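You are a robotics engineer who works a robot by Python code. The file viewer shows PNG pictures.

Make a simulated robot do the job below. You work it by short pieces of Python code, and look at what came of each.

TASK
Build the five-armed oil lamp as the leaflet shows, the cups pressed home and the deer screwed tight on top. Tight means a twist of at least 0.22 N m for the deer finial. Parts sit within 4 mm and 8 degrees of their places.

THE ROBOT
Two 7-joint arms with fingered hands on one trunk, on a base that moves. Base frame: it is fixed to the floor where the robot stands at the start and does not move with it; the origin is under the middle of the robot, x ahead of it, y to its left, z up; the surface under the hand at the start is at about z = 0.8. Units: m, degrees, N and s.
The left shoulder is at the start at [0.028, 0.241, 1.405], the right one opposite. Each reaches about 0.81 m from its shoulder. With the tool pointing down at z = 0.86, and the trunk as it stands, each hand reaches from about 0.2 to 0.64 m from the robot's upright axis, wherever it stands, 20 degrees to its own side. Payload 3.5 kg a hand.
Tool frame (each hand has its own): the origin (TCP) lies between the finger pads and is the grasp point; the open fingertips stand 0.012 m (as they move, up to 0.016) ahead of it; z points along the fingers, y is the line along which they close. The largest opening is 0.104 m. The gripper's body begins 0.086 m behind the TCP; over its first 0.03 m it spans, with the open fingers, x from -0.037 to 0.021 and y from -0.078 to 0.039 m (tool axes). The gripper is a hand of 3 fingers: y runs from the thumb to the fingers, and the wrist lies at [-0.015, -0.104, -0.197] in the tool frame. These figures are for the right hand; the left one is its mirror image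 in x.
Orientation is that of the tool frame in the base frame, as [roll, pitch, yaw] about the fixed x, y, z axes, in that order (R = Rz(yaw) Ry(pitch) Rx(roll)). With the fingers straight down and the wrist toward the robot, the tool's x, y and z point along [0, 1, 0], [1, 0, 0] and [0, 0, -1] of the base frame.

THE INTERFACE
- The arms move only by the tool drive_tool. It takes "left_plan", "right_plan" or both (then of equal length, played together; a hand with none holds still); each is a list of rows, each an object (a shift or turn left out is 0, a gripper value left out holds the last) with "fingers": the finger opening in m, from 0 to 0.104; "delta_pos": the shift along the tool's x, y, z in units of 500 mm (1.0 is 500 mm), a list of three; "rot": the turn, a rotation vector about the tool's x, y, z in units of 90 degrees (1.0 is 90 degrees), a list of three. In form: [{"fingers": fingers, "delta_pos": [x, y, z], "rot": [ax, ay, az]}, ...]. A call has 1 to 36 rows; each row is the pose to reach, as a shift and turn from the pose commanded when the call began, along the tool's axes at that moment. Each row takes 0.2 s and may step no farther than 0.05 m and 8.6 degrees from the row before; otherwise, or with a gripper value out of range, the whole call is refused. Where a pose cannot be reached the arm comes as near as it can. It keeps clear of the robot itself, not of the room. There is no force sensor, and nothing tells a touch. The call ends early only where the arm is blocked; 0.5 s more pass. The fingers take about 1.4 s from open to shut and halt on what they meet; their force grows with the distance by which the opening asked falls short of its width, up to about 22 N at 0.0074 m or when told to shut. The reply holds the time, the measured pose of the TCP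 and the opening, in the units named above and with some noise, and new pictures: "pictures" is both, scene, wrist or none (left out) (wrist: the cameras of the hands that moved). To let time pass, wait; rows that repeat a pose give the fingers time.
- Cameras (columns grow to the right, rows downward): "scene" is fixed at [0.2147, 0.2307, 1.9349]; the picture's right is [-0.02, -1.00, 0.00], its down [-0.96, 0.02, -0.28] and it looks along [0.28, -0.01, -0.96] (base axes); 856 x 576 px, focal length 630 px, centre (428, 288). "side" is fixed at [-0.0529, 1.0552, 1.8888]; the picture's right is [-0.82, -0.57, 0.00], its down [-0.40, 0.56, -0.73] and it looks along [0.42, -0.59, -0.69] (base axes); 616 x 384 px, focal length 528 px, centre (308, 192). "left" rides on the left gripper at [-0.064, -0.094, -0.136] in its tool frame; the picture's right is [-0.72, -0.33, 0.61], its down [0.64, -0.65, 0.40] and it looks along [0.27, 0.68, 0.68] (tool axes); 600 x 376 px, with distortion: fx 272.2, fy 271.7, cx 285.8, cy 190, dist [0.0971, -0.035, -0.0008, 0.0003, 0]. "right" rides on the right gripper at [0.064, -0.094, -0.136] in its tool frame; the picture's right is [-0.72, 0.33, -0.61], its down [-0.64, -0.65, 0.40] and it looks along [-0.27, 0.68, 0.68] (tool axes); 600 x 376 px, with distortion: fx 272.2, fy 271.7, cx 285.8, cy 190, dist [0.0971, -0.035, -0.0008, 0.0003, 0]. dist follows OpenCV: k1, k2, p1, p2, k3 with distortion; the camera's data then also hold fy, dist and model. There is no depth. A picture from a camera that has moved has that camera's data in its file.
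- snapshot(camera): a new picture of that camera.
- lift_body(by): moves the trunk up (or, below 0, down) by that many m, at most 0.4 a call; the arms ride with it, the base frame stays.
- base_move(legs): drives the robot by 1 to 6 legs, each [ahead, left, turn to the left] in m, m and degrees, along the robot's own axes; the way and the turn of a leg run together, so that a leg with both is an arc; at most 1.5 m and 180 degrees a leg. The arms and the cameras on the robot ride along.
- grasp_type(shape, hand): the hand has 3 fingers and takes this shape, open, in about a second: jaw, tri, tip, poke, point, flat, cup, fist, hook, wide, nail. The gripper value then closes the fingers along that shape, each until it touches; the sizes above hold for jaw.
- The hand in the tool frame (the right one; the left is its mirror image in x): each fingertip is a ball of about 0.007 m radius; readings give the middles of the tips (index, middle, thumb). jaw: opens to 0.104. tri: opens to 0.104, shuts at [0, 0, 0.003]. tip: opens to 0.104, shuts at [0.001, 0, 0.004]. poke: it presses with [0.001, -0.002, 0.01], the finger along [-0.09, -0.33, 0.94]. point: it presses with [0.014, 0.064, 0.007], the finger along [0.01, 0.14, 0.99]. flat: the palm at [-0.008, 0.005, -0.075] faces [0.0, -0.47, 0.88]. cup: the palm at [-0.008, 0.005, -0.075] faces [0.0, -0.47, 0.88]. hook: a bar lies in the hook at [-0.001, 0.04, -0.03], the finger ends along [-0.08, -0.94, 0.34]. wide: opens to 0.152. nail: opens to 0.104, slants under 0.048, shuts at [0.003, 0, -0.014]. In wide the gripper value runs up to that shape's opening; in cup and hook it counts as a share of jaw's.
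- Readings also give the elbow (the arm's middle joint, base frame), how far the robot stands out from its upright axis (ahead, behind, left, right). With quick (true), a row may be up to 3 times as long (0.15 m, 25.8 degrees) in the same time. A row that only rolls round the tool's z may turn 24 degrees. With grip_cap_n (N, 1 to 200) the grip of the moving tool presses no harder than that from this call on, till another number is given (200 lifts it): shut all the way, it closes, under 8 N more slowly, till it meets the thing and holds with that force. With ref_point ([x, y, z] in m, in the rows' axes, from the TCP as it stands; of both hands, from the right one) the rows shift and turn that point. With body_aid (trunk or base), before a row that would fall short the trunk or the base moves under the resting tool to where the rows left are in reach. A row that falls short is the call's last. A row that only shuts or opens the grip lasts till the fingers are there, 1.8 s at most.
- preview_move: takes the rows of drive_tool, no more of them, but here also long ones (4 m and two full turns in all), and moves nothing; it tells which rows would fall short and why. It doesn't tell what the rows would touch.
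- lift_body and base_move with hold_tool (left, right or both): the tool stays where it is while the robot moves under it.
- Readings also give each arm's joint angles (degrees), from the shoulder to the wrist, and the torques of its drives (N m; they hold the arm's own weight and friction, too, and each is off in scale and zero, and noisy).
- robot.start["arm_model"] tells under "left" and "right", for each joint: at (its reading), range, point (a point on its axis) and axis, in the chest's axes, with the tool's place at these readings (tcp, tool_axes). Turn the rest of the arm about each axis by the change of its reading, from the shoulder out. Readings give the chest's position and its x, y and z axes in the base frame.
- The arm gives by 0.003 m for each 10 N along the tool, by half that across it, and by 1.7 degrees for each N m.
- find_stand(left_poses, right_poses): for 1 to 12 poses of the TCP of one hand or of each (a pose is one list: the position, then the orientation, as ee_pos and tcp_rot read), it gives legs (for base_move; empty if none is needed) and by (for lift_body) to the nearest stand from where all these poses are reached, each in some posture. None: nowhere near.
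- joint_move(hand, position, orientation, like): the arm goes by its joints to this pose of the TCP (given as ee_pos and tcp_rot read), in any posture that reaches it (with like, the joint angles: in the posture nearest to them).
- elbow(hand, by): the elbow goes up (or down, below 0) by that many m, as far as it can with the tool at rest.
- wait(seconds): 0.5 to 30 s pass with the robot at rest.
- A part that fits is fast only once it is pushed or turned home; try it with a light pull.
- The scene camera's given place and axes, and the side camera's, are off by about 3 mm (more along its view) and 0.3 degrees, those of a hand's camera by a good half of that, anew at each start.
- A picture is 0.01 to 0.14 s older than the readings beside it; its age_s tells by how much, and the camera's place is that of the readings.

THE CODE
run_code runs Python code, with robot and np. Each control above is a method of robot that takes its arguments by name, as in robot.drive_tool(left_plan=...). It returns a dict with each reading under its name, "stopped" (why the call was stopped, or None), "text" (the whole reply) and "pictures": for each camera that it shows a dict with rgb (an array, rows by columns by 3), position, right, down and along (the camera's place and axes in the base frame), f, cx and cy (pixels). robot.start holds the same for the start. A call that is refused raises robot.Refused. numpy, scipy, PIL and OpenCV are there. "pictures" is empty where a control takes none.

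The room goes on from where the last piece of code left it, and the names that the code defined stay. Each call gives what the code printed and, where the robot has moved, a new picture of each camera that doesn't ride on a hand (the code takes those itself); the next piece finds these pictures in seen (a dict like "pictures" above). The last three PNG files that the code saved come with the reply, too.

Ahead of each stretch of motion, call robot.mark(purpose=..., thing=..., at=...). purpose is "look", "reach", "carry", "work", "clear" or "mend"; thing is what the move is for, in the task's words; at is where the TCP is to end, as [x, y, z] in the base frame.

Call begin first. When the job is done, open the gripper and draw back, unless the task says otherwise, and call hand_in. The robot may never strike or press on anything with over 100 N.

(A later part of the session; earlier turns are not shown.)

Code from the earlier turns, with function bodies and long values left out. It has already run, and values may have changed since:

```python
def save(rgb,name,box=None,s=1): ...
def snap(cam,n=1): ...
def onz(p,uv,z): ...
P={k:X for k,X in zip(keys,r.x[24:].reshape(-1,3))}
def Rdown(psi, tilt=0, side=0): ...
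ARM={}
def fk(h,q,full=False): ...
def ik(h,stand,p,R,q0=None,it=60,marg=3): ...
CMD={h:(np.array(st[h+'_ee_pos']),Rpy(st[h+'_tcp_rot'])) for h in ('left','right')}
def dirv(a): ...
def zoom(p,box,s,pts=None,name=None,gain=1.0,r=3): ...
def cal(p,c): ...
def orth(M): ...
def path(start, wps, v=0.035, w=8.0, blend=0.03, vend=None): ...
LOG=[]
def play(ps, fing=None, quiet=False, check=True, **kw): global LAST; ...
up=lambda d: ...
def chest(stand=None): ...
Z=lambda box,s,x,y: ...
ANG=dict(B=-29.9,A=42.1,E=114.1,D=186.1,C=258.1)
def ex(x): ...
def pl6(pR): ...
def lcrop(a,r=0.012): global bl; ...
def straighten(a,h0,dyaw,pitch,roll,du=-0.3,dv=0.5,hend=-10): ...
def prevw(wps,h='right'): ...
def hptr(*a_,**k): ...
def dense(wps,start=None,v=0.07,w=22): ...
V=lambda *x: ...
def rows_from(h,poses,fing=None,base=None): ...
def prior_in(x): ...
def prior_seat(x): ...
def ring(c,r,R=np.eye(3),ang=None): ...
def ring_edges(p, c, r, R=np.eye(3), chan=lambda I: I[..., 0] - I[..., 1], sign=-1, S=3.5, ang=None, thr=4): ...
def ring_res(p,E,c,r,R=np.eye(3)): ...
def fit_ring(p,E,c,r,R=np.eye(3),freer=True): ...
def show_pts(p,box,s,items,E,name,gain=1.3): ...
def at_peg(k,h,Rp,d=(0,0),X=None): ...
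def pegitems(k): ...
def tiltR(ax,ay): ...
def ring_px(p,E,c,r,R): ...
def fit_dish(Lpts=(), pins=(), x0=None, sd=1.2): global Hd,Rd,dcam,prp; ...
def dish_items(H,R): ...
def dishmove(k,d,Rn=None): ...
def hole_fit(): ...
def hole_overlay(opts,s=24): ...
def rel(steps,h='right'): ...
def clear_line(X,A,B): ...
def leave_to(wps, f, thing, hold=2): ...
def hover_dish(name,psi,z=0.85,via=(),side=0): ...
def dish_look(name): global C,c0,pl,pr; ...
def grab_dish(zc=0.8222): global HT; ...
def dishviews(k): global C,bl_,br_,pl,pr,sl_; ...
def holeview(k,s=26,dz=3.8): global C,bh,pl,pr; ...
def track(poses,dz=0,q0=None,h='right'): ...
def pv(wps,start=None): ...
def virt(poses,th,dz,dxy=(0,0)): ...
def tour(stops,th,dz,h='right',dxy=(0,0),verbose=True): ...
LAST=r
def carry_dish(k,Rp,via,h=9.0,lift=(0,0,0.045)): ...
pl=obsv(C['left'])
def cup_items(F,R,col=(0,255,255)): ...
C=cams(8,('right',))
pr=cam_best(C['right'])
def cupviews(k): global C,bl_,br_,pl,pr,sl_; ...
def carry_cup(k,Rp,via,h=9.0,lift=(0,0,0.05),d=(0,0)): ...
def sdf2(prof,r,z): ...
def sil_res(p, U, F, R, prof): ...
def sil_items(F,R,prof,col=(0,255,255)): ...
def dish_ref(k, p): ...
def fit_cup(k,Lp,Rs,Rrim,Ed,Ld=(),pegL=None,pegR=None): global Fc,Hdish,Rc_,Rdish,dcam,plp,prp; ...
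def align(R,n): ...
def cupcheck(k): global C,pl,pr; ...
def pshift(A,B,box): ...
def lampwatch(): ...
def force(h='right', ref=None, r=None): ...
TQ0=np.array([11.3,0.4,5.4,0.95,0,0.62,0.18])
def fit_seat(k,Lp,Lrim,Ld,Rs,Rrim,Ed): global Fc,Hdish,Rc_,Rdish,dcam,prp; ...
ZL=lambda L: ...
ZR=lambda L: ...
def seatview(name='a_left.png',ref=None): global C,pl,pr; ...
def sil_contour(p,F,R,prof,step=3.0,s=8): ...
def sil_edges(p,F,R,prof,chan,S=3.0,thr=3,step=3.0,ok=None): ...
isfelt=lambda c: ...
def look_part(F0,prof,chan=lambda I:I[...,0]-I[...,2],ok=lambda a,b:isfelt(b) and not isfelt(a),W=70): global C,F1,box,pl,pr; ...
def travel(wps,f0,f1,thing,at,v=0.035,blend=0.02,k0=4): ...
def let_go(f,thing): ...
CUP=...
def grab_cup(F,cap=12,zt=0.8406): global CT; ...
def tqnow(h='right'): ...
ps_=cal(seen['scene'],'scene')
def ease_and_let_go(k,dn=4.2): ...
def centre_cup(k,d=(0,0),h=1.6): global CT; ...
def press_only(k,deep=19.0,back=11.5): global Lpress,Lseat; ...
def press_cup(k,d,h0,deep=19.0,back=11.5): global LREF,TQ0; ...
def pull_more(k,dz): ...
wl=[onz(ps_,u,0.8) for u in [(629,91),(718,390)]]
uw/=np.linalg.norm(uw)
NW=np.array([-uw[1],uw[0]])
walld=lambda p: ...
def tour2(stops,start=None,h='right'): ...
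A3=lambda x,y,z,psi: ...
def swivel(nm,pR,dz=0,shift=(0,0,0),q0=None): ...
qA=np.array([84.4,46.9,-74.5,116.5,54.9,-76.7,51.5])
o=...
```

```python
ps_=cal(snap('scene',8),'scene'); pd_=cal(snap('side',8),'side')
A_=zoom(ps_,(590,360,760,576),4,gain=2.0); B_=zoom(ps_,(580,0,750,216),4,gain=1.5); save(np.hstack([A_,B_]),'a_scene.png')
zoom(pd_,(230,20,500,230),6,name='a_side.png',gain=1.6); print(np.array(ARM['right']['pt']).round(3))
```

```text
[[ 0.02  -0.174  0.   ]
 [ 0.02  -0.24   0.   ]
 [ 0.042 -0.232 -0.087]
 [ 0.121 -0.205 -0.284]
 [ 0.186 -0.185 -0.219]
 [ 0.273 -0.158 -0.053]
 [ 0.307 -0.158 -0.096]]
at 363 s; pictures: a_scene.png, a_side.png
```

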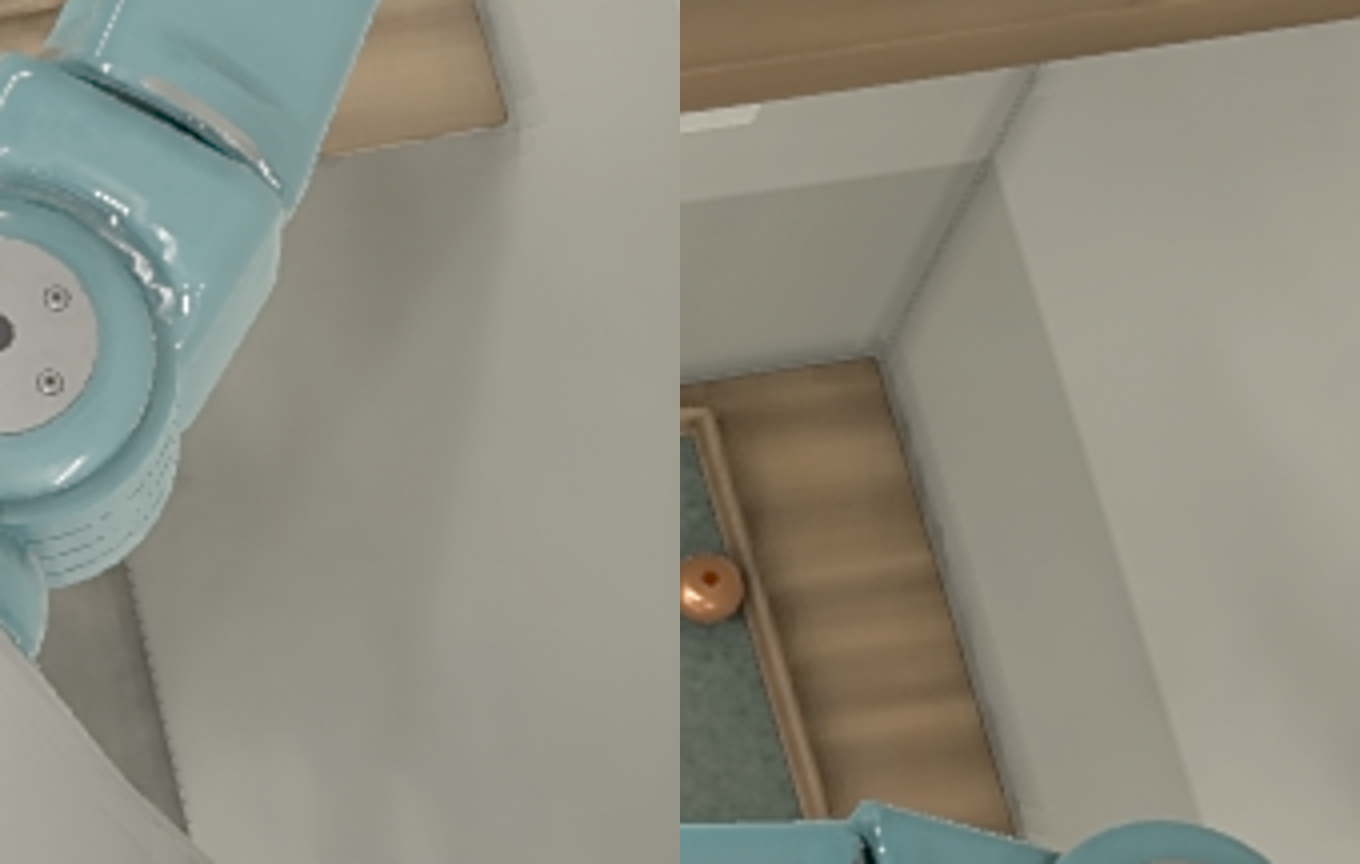

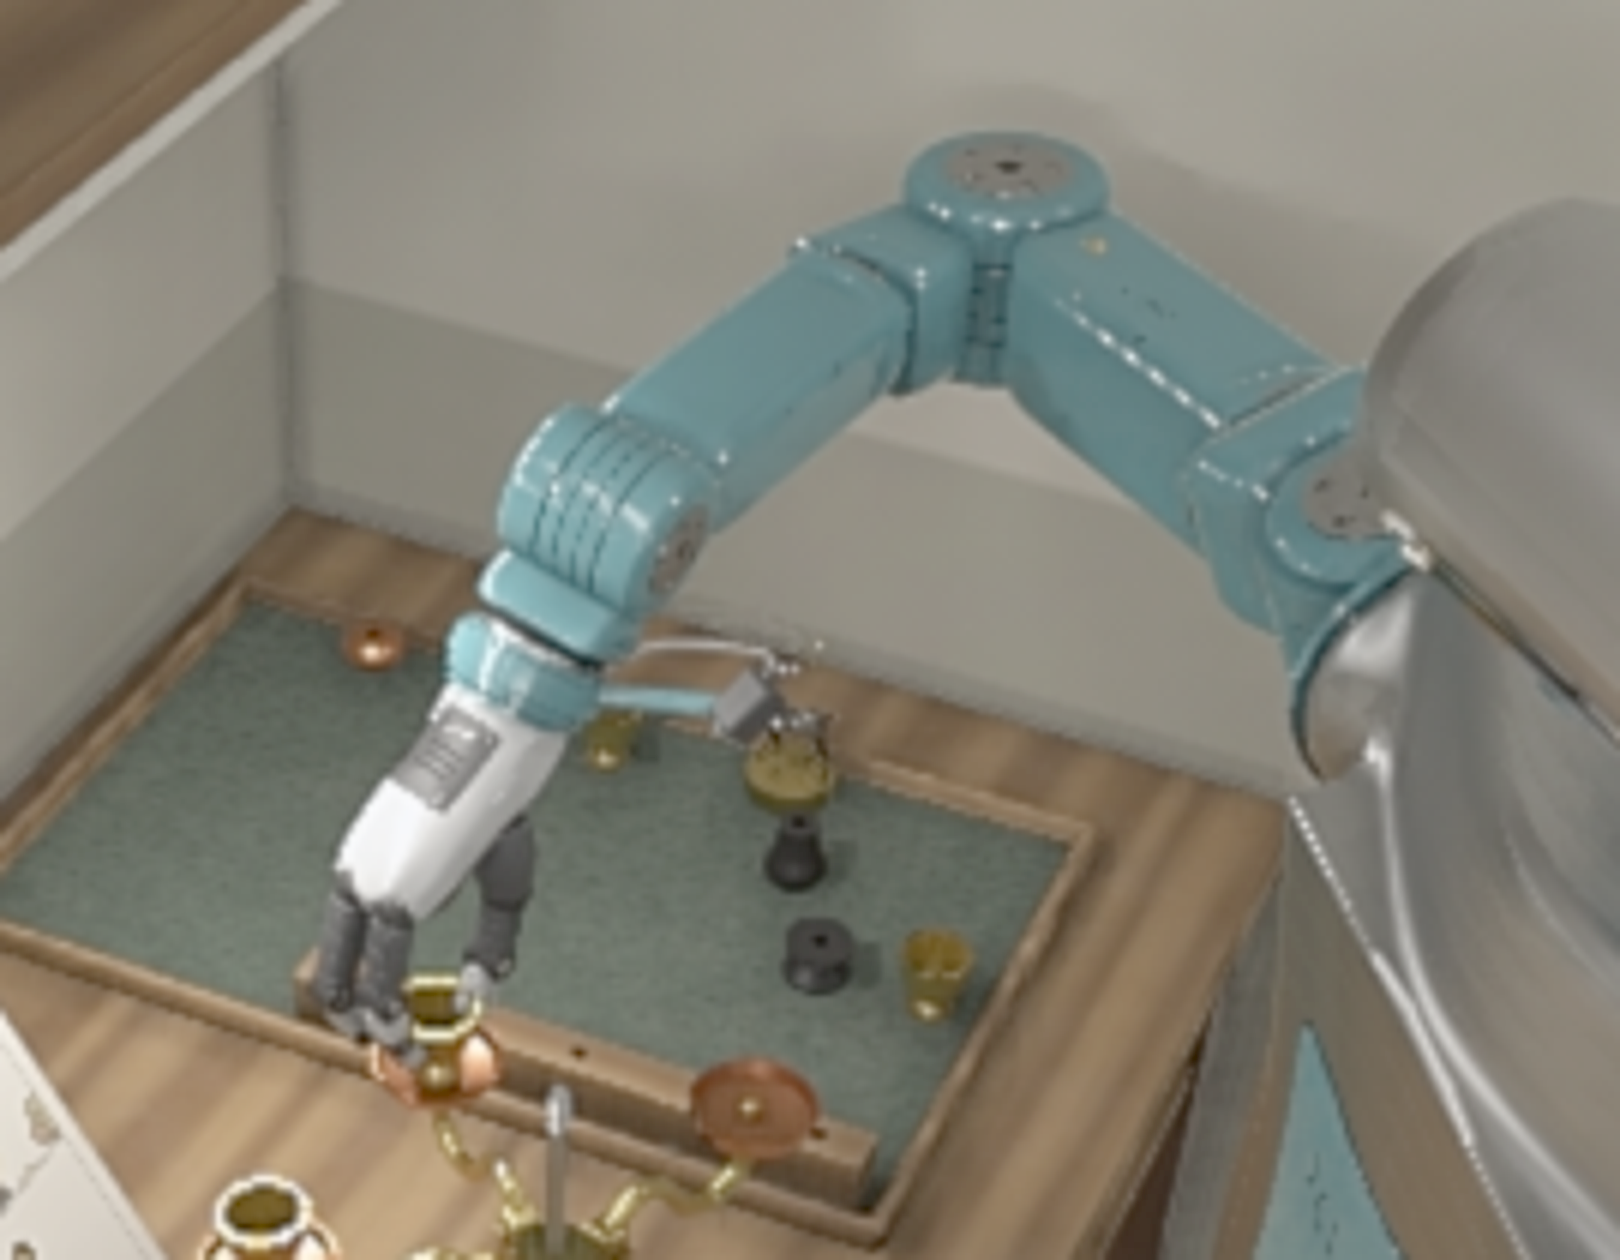

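```python
print('floor line',[round(walld(onz(ps_,Z((590,360),4,*u),0.0)),3) for u in [(128,568),(188,830)]])
_chest0=chest; CH=None
def chest(stand=None):
    return _chest0() if CH is None else CH
c_lo=_chest0(); c_hi=(np.array([0.0248,0.1859,1.3059]),orth(np.array([[0.7311,0.6795,-0.0615],[-0.6808,0.7325,0.0],[0.0451,0.0419,0.9981]]).T))
def chest_at(z):
    t=(z-c_lo[0][2])/(c_hi[0][2]-c_lo[0][2]); return c_lo[0]+t*(c_hi[0]-c_lo[0]),orth(c_lo[1]+t*(c_hi[1]-c_lo[1]))
def plan(ps4,psD,ps5,psC,psV,psR):
  return [('c4',[A3(0.512,0.269,1.03,75),A3(0.62,0.05,0.99,(75+ps4)/2),A3(0.664,-0.101,0.92,ps4),A3(0.664,-0.101,0.84,ps4)]),
  ('D',[A3(0.664,-0.101,0.92,ps4),A3(0.56,0.05,1.0,(ps4+psD)/2),A3(0.38,0.2,1.03,psD),A3(0.2996,0.3153,1.02,psD),A3(0.2996,0.3153,0.975,psD)]),
  ('c5',[A3(0.2996,0.3153,1.03,psD),A3(0.36,0.15,1.02,ps5),A3(0.424,-0.029,0.93,ps5),A3(0.424,-0.029,0.84,ps5)]),
  ('C',[A3(0.424,-0.029,0.92,ps5),A3(0.39,0.2,1.02,psC),A3(0.3894,0.215,0.975,psC)]),
  ('vase',[A3(0.3894,0.215,1.03,psC),A3(0.531,-0.076,0.92,psV),A3(0.531,-0.076,0.835,psV)]),
  ('rod',[A3(0.531,-0.076,0.92,psV),A3(0.45,0.2,1.09,psR),A3(0.414,0.3275,1.09,psR),A3(0.414,0.3275,0.98,psR)]),
  ('ball',[A3(0.414,0.3275,1.08,psR),A3(0.6,0.15,1.05,60),A3(0.823,-0.102,0.9,9),A3(0.823,-0.102,0.822,9)]),
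  ('rod',[A3(0.823,-0.102,0.9,9),A3(0.6,0.15,1.05,60),A3(0.414,0.3275,1.08,90),A3(0.414,0.3275,1.0,90)])]
for z,a in [(1.189,(70,160,190,180,180,140)),(1.25,(60,155,180,170,170,130)),(1.305,(60,150,170,160,160,120))]:
    CH=chest_at(z); print('trunk',z,a); tour2(plan(*a))
CH=None
```

```text
floor line [np.float64(-0.008), np.float64(-0.005)]
trunk 1.189 (70, 160, 190, 180, 180, 140)
  c4     maxerr 0.1 marg 13 wall: elbow 0.067 wrist 0.047 [  88.  102. -116.   70.  151.  -49.  -92.] elbow [ 0.4  -0.2   1.18] 18
  D      maxerr 0.0 marg 13 wall: elbow 0.068 wrist 0.047 [ 88.  48. -81. 127. 109. -66. -42.] elbow [0.53 0.04 1.15] 22
  c5     maxerr 0.0 marg 8 wall: elbow 0.074 wrist 0.270 [  69.  101.  -98.  121.  105.  -80. -134.] elbow [ 0.41 -0.2   1.2 ] 17
  C      maxerr 0.2 marg 13 wall: elbow 0.075 wrist 0.270 [ 84.  65. -76. 123. 122. -87. -80.] elbow [ 0.51 -0.05  1.16] 13
  vase   maxerr 0.2 marg 13 wall: elbow 0.087 wrist 0.190 [  70.   95.  -95.   90.  114.  -88. -150.] elbow [ 0.43 -0.18  1.18] 16
  rod    maxerr 0.2 marg 13 wall: elbow 0.086 wrist 0.190 [ 84.  57. -74. 115. 109. -69. -44.] elbow [ 0.52 -0.01  1.15] 21
  ball   maxerr 0.2 marg 23 wall: elbow 0.082 wrist 0.106 [ 68.  80. -96.  48. 118. -24.  -9.] elbow [ 0.47 -0.13  1.14] 28
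  rod    maxerr 0.2 marg 9 wall: elbow 0.082 wrist 0.106 [ 88.  64. -76. 135.  74. -63.  27.] elbow [ 0.51 -0.04  1.16] 25
trunk 1.25 (60, 155, 180, 170, 170, 130)
  c4     maxerr 4.9 marg 2 wall: elbow 0.067 wrist 0.055 [ 105.   97. -145.   69.  162.  -35.  -93.] elbow [ 0.41 -0.2   1.22] 18
  D      maxerr 0.2 marg 2 wall: elbow 0.062 wrist 0.055 [  92.   48. -101.  124.  106.  -51.  -46.] elbow [0.52 0.04 1.23] 23
  c5     maxerr 0.1 marg 11 wall: elbow 0.073 wrist 0.252 [  80.   93. -119.  109.  108.  -69. -134.] elbow [ 0.42 -0.19  1.23] 17
  C      maxerr 0.2 marg 18 wall: elbow 0.075 wrist 0.252 [  92.   66. -101.  119.  119.  -70.  -83.] elbow [ 0.5  -0.06  1.23] 13
  vase   maxerr 0.2 marg 21 wall: elbow 0.088 wrist 0.172 [  80.   86. -119.   78.  124.  -77. -151.] elbow [ 0.45 -0.16  1.22] 16
  rod    maxerr 0.2 marg 22 wall: elbow 0.086 wrist 0.172 [  92.   57. -100.  114.  107.  -49.  -41.] elbow [ 0.51 -0.02  1.23] 21
  ball   maxerr 0.2 marg 11 wall: elbow 0.083 wrist 0.106 [ 56.  62. -98.  18. 153. -28. -38.] elbow [ 0.48 -0.07  1.14] 27
  rod    maxerr 0.2 marg 12 wall: elbow 0.083 wrist 0.106 [ 100.   62. -106.  131.   65.  -46.   32.] elbow [ 0.51 -0.04  1.25] 25
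trunk 1.305 (60, 150, 170, 160, 160, 120)
  c4     maxerr 41.7 marg 2 wall: elbow 0.076 wrist 0.059 [  95.   90. -145.   73.  162.  -22.  -88.] elbow [ 0.42 -0.19  1.28] 18
  D      maxerr 35.3 marg 2 wall: elbow 0.068 wrist 0.058 [  92.   44. -115.  119.  104.  -38.  -47.] elbow [0.51 0.04 1.28] 22
  c5     maxerr 0.2 marg 12 wall: elbow 0.077 wrist 0.234 [  81.   83. -135.   98.  121.  -54. -138.] elbow [ 0.44 -0.16  1.27] 17
  C      maxerr 0.2 marg 13 wall: elbow 0.081 wrist 0.234 [  95.   63. -118.  115.  120.  -54.  -85.] elbow [ 0.49 -0.06  1.29] 13
  vase   maxerr 0.2 marg 13 wall: elbow 0.096 wrist 0.154 [  75.   74. -134.   63.  146.  -67. -159.] elbow [ 0.46 -0.12  1.25] 16
  rod    maxerr 0.2 marg 13 wall: elbow 0.086 wrist 0.154 [  96.   53. -118.  111.  102.  -31.  -32.] elbow [ 0.5  -0.01  1.3 ] 21
  ball   maxerr 29.6 marg 2 wall: elbow 0.089 wrist 0.109 [ 44.  49. -35.   4. 102. -28. -43.] elbow [ 0.45 -0.07  1.15] 25
  rod    maxerr 24.6 marg 2 wall: elbow 0.100 wrist 0.108 [ 33.  48. -40. 125.  54. -71.   8.] elbow [ 0.44 -0.05  1.13] 25
at 363 s; pictures: none, as the robot has not moved
```

```python
ease_and_let_go('B',4.2)
p0,R0=CMD['right']; Rg=Rdown(53); t=np.r_[(P['c4']+Rg@np.array([0.001,0,0]))[:2]+[0,0.002],0.866]
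wps=[(p0+up(0.045),R0),A3(0.66,0.13,0.99,62),A3(0.69,-0.06,0.89,55),(t+up(0.02),Rg),(t,Rg)]
tour2([('c4',wps)])
travel(wps,0.054,0.052,'cup',np.r_[t[:2],0.84],blend=0.015); print('elbow to wall',walld(LAST['right_elbow'])+0.006)
look_part(np.r_[P['c4'][:2],0.809],CUP); save(pr['rgb'],'b_right.png',s=2)
```

```text
c4     maxerr 0.2 marg 16 wall: elbow 0.068 wrist 0.064 [  80.  109. -105.   84.  141.  -36.  -68.] elbow [ 0.37 -0.22  1.2 ] 18
right t 368.6 pos [ 0.6616 -0.0987  0.8652] err mm [-2.   0.  -0.8] rot err [ 0.31  0.1  -0.04] w 0.0518 elbow [0.3717, -0.2221, 1.1977] q [81.7, 109.3, -106.0, 83.9, 140.3, -36.2, -67.2] tq [0.79, 3.84, 4.6, -0.71, 0.45, 0.09, 0.14] chest z 1.1889 
17 rows
elbow to wall 0.0743008357344365
part at [ 0.6633 -0.1015  0.809 ] n 40 res 0.07 mean -0.01 in tool [-3.3 -1.4 56.2]
[176 201 316 321]
at 369 s; pictures: scene, side, a_right.png, b_right.png
```

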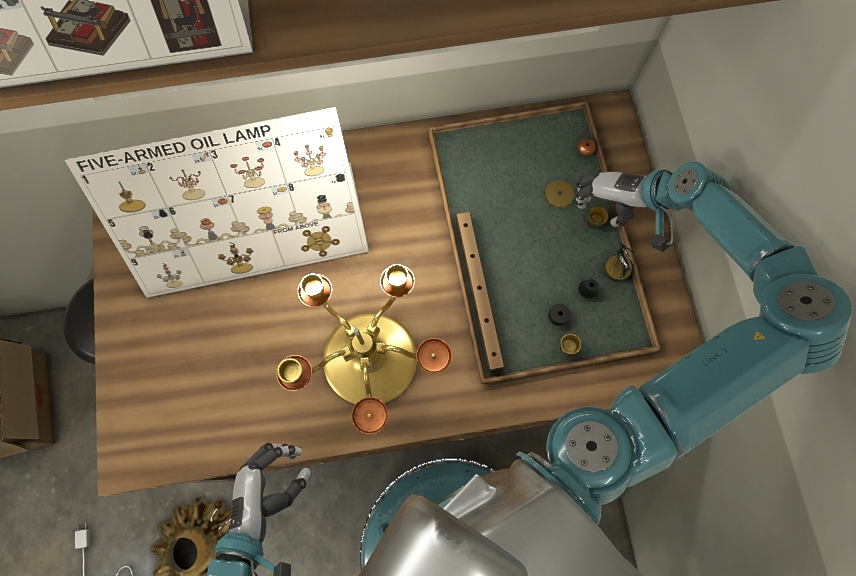

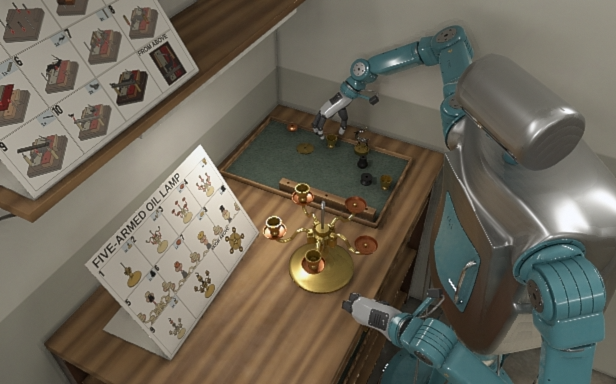

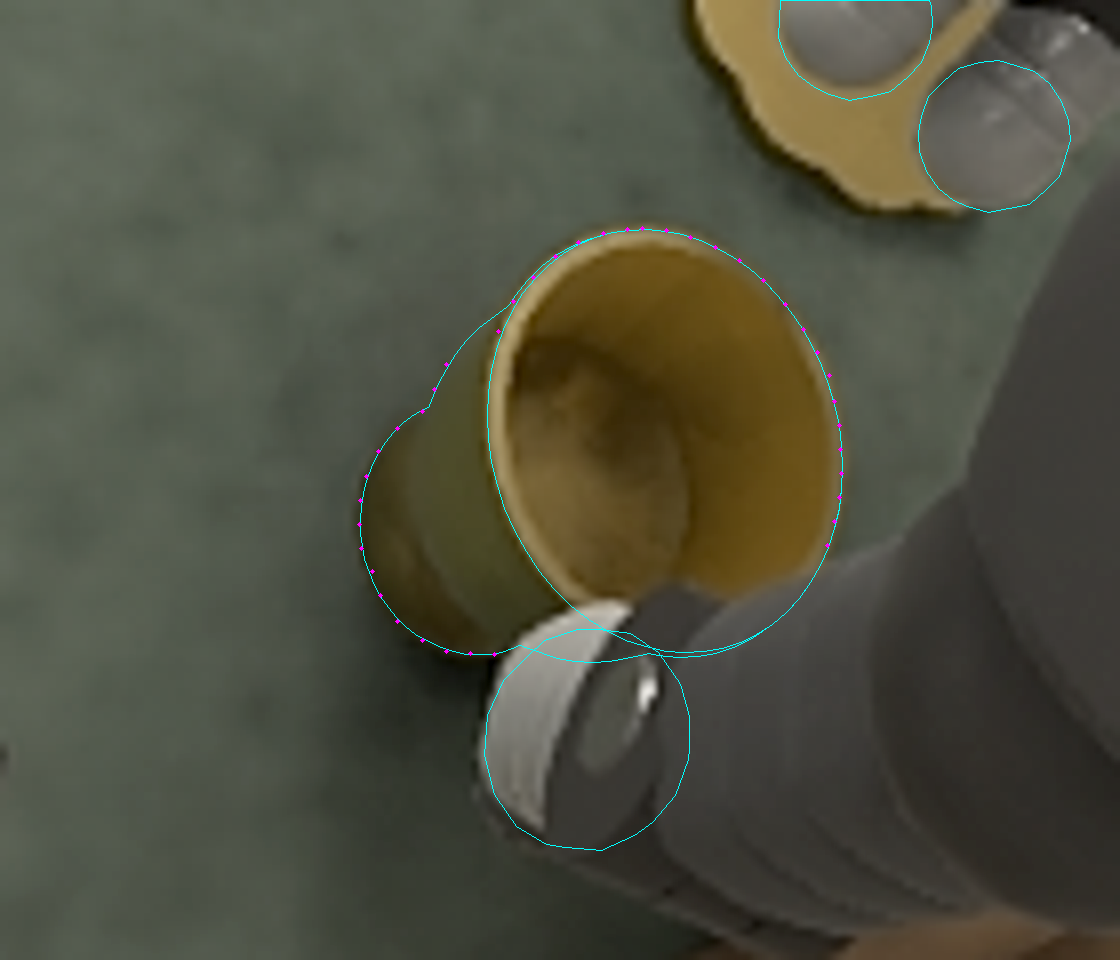

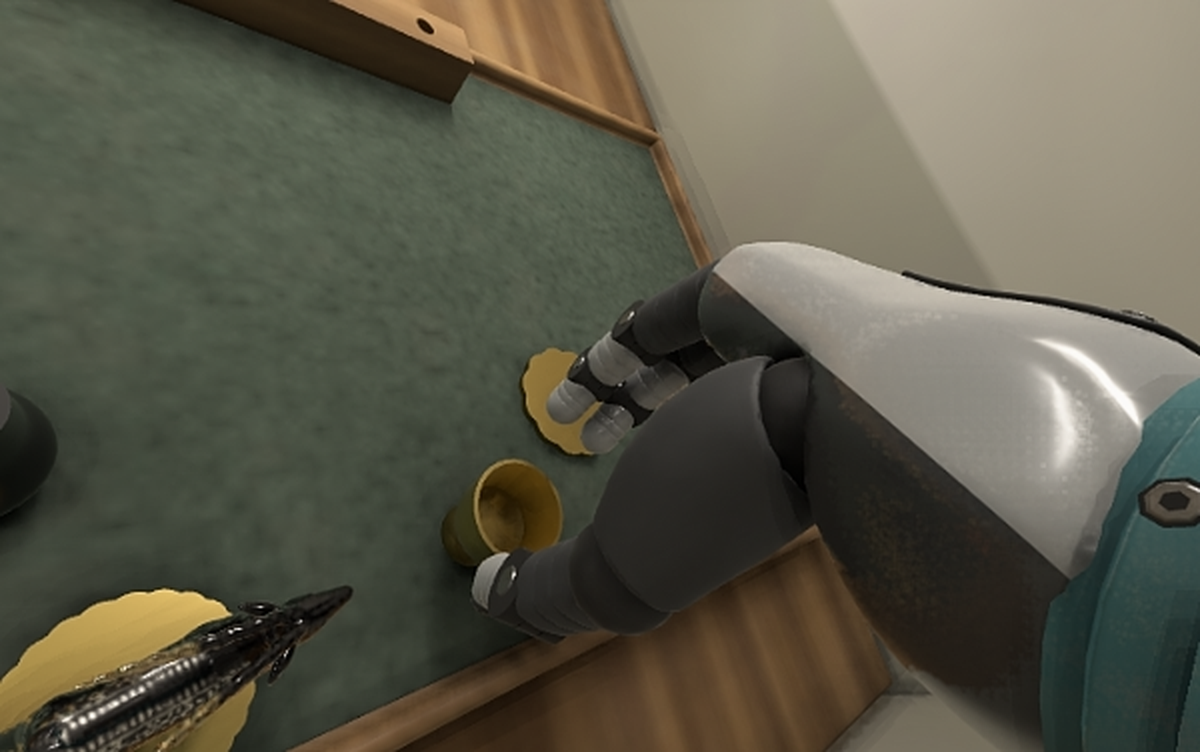

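```python
DEER_R1=pr; DEER_S1=cal(C['scene'],'scene'); DEER_D1=cal(C['side'],'side')
R0=CMD['right'][1]; tg=np.r_[F1[:2],0.8406]; gaps=[]
for z in (0.87,0.885,0.9):
    X=onz(pr,(351/2,592/2),z); gaps.append(R0.T@(X-tg)); print(X.round(3),'in tool at grasp',(gaps[-1]*1000).round(0))
assert min(g[0] for g in gaps)>0.029
grab_cup(F1)
via=[A3(0.68,-0.03,0.92,62),A3(0.58,0.09,1.0,105),A3(0.39,0.19,1.035,150)]
carry_cup('D',Rdown(155),via,h=7,lift=(0.006,0.012,0.04),d=(-1,0.5))
```

```text
[ 0.599 -0.123  0.87 ] in tool at grasp [ 38. -56. -29.]
[ 0.594 -0.125  0.885] in tool at grasp [ 41. -60. -44.]
[ 0.589 -0.127  0.9  ] in tool at grasp [ 44. -65. -59.]
right t 369.7 pos [ 0.6638 -0.1016  0.8405] err mm [-1.  -0.5 -0.4] rot err [ 0.27  0.2  -0.01] w 0.0456 elbow [0.3775, -0.2168, 1.1876] q [85.1, 106.8, -112.8, 80.7, 145.1, -34.4, -72.6] tq [1.5, 3.24, 4.56, -0.57, 0.41, 0.21, 0.15] chest z 1.1889 
cup in tool [ 0.3 -0.3 31.5]
right t 371.3 pos [ 0.6639 -0.1017  0.8405] err mm [-0.8 -0.5 -0.4] rot err [ 0.26  0.2  -0.07] w 0.0272 elbow [0.3775, -0.2168, 1.1876] q [85.0, 106.9, -112.8, 80.8, 145.1, -34.4, -72.6] tq [1.18, 3.29, 4.74, -0.52, 0.42, 0.13, 0.19] chest z 1.1888 
tips [[0.0068, 0.0204, 0.0041], [-0.011, 0.0166, 0.0032], [-0.0015, -0.021, 0.002]]
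right t 376.4 pos [0.2987 0.313  0.9941] err mm [-0.1 -2.   0.7] rot err [ 0.08 -0.07 -0.08] w 0.0263 elbow [0.5265, 0.0392, 1.153] q [89.1, 49.0, -78.0, 130.0, 108.8, -66.5, -34.7] tq [9.45, 1.07, 4.75, 0.93, 0.37, 0.61, 0.16] chest z 1.187 
24 [[0.006, 0.0194, 0.0034], [-0.011, 0.0166, 0.0032], [0.0005, -0.0194, 0.0022]]
[193 190 333 310] [416  85 534 191] 9
at 376 s; pictures: scene, side, a_right.png, a_left.png
```

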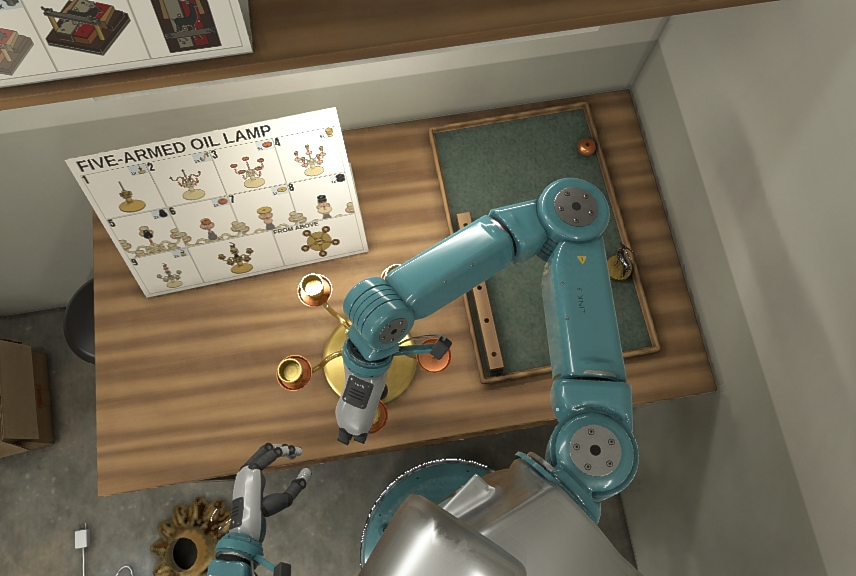

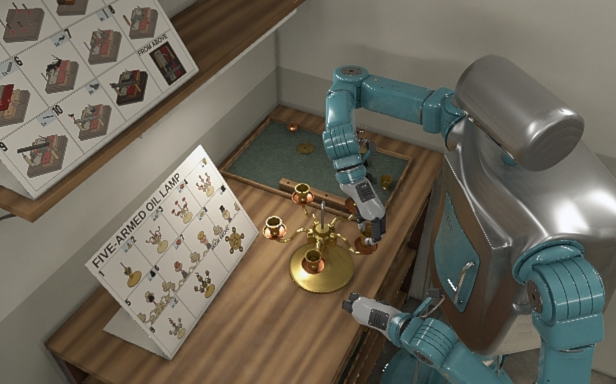

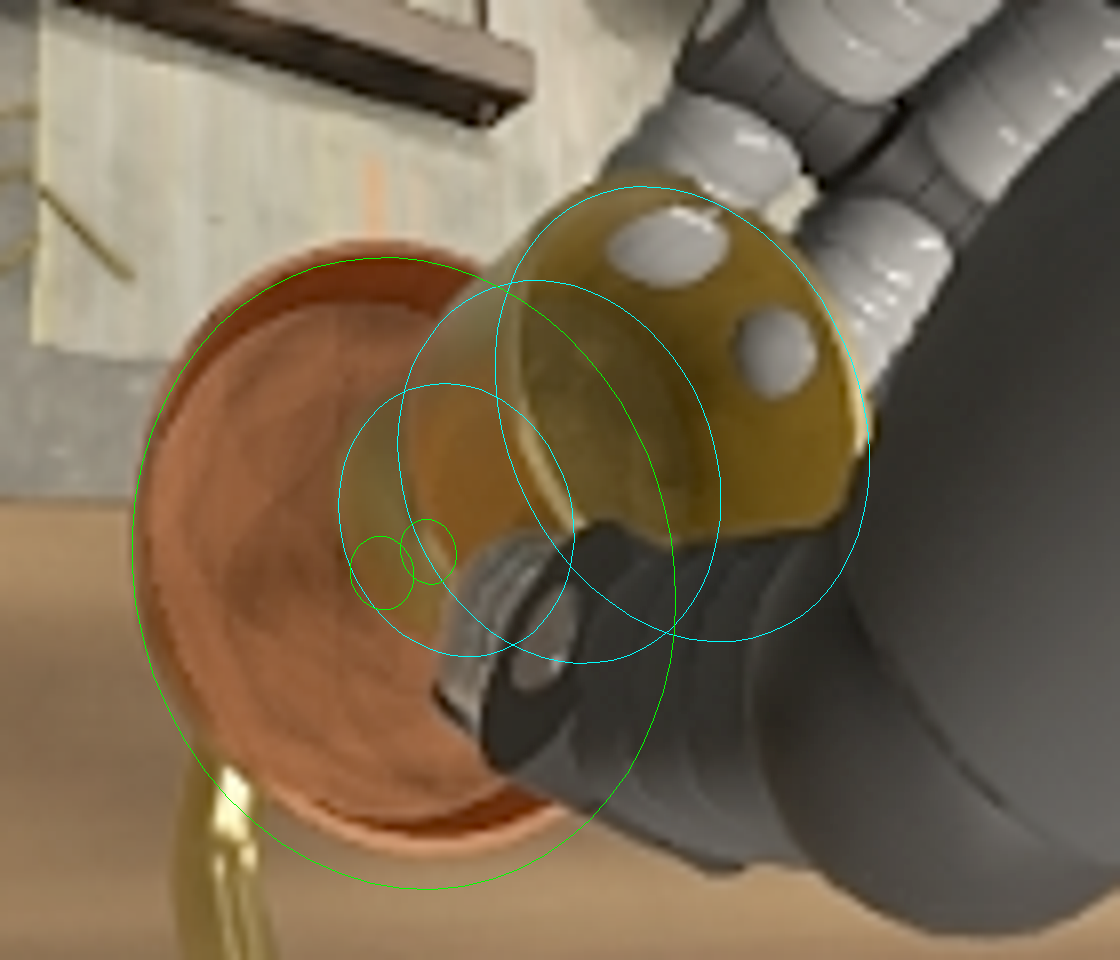

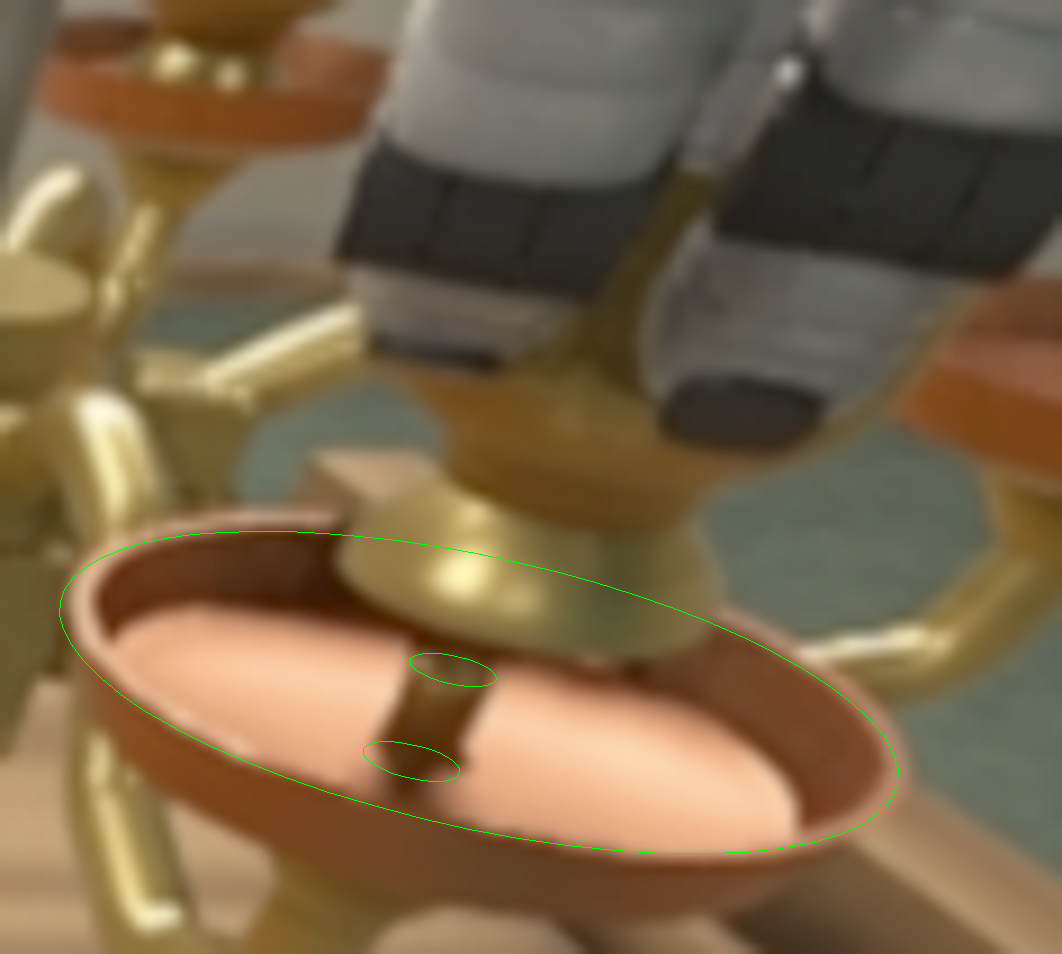

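```python
Lp=ZL([(335,555),(350,590),(420,628),(520,652),(620,660),(690,648),(722,610),(712,560),(700,520),(360,510),(440,470),(443,435),(415,395),(740,480),(820,448),(880,402),(940,340)])
Ld=ZL([(62,600),(100,545),(200,518),(300,512),(800,648),(870,705),(908,775),(880,835),(800,858),(680,858),(520,835),(350,795),(200,738),(100,675)])
Rs=ZR([(400,392),(365,412),(343,450),(335,500),(348,560),(380,610),(420,640),(420,340),(450,300),(490,262)])
Rrim=ZR([(650,172),(700,182),(760,215),(820,280),(858,360),(870,430),(570,205),(525,260),(505,340),(510,420),(535,480),(570,525)])
Ed=ZR([(370,238),(430,243),(480,258),(280,260),(205,320),(158,400),(135,500),(138,600),(170,700),(235,785),(320,840),(420,856),(500,845),(558,812)])
fit_cup('D',Lp,Rs,Rrim,Ed,Ld,pegL=Z(bl_,sl_,434,715))
```

```text
foot - peg [-0.4 -1.5  7.3] tilt [-2.2  1.8] cam off [ 0.6  1.5 -1.5] dish [-0.3 -0.   1. ] [-2.3  0.2] foot in tool [ 0.8 -0.3 30.4] rms 1.17
at 376 s; pictures: a_right.png, a_left.png
```

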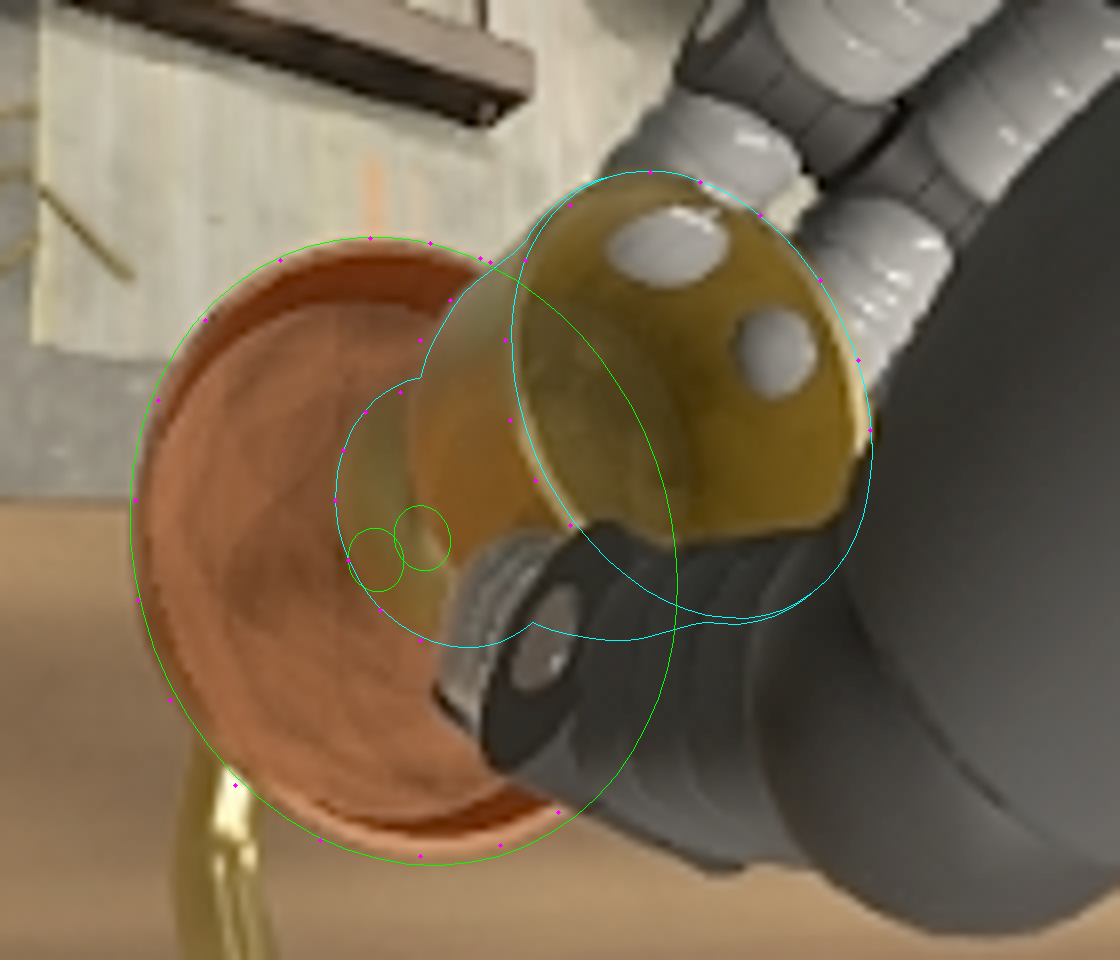

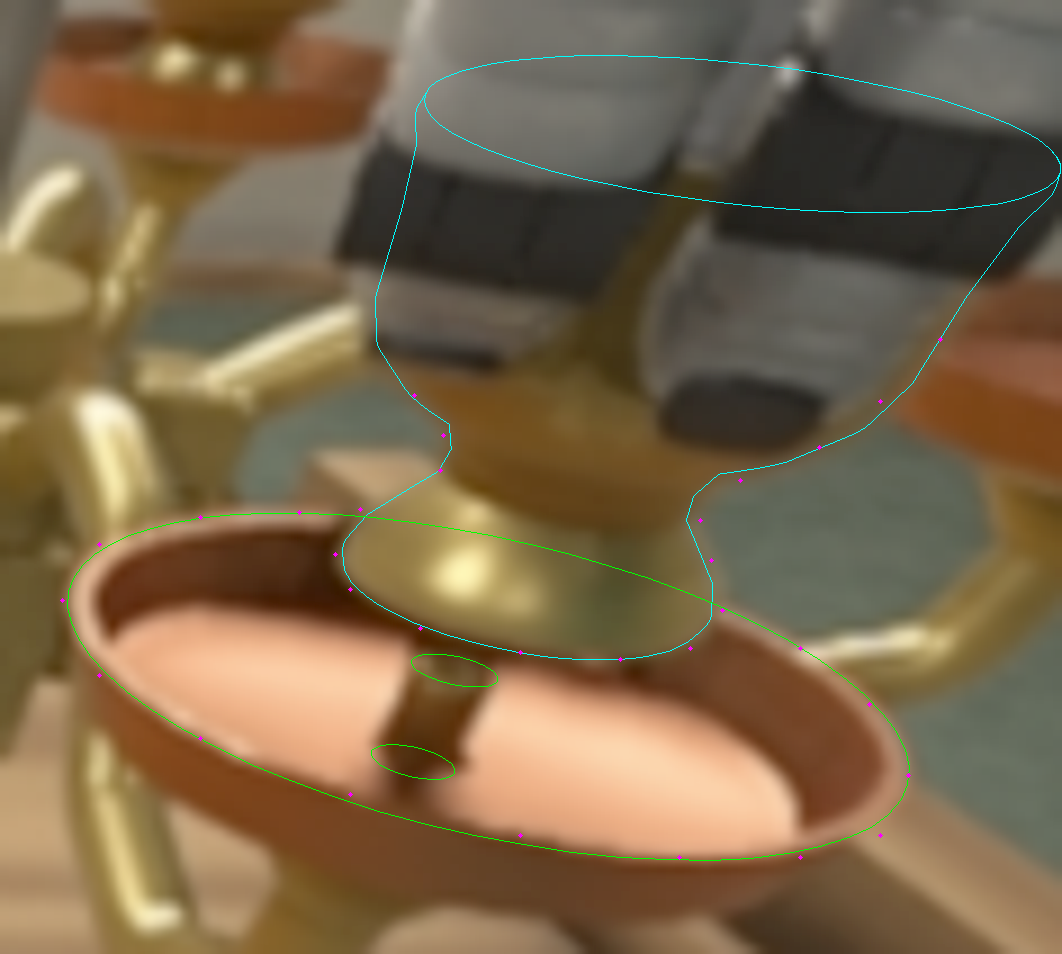

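```python
centre_cup('D',(-0.2,0),h=2.4)
```

```text
right t 377.2 pos [0.2992 0.3139 0.989 ] err mm [ 0.3 -1.7  0.4] rot err [-0.08  0.01 -0.11] w 0.0263 elbow [0.5246, 0.0331, 1.1506] q [88.0, 49.8, -78.0, 130.6, 107.4, -65.1, -35.8] tq [9.65, 0.04, 4.62, 0.65, 0.41, 0.57, 0.18] chest z 1.187 
by readings foot - peg [0.2 0.2 2.2] px/mm right [[-0.8, 11.2], [9.5, 2.0], [6.1, -2.7]]
at 377 s; pictures: scene, side, a_right.png, a_left.png
```

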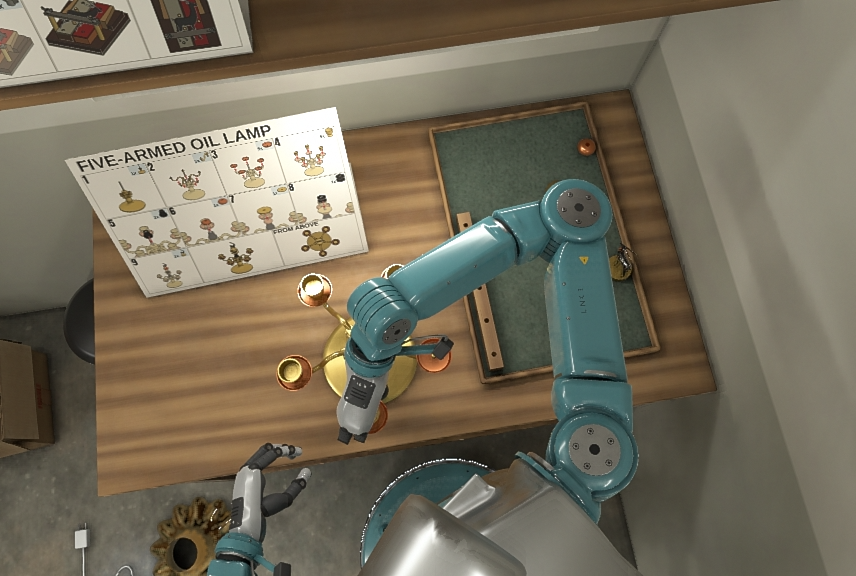

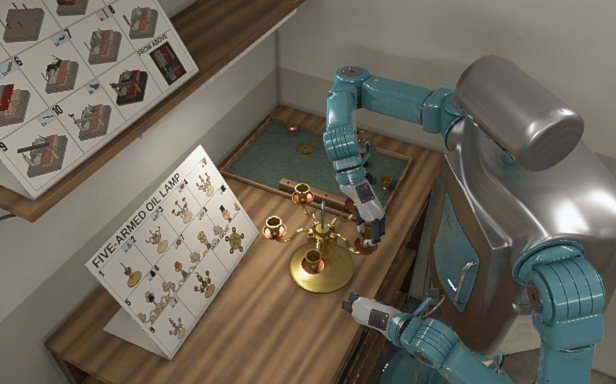

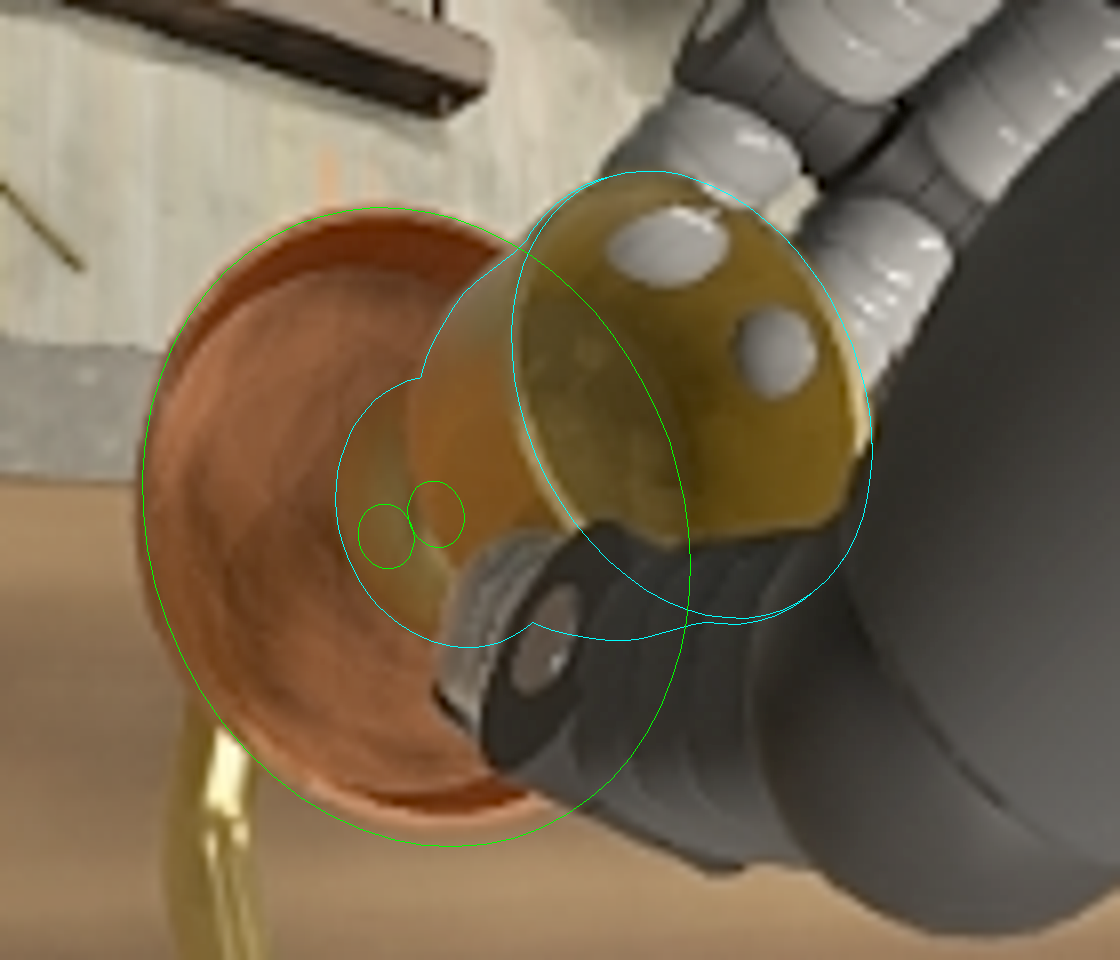

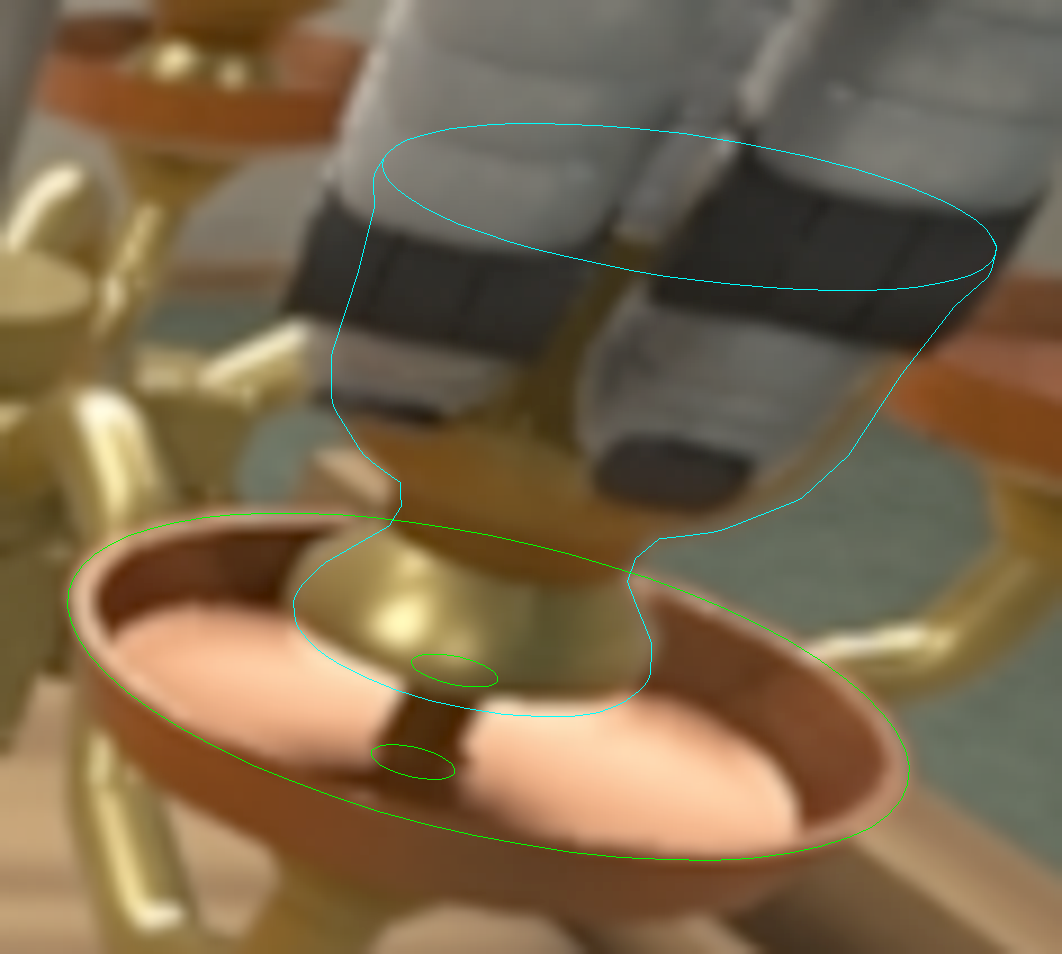

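```python
press_cup('D',(-0.3,-0.5),2.6,deep=18.5,back=12.5)
```

```text
right t 378.1 pos [0.2992 0.3145 0.9841] err mm [ 0.6 -0.6  2.2] rot err [-0.11  0.1  -0.12] w 0.0263 elbow [0.5243, 0.0343, 1.1459] q [87.3, 50.0, -78.4, 130.7, 106.6, -64.7, -36.1] tq [9.21, 0.49, 4.51, 0.58, 0.21, 0.41, 0.14] chest z 1.1869 
cup shift in hand px [ 0.12 -0.13] force [ 0.8 -0.  -0.8]
right t 379.2 pos [0.298  0.3137 0.9748] err mm [ 0.2 -1.3  7.4] rot err [ 0.06  0.1  -0.12] w 0.0246 elbow [0.5214, 0.0308, 1.1421] q [86.0, 50.0, -79.1, 130.9, 105.0, -63.8, -36.4] tq [6.65, 1.52, 1.8, -0.12, -0.73, -0.89, 0.04] chest z 1.1852 
press force [  3.4  -1.3 -10.6]
lamp px {'leaflet': [-0.01, 0.42], 'rodtop': [-1.14, 0.03], 'hub': [-0.65, -0.35], 'baseR': [-0.46, -0.72], 'baseL': [-0.2, -0.54]}
right t 380.3 pos [0.2993 0.3134 0.9806] err mm [ 0.5 -1.7  0.7] rot err [-0.07  0.13  0.09] w 0.0252 elbow [0.5248, 0.0318, 1.1453] q [86.5, 50.0, -78.3, 130.4, 106.3, -64.8, -36.7] tq [10.23, 1.33, 4.7, -0.22, -0.14, 0.04, 0.16] chest z 1.185 
pull force [ 3.9 -1.1  0.3]
at 380 s; pictures: scene, side, a_right.png, a_left.png
```

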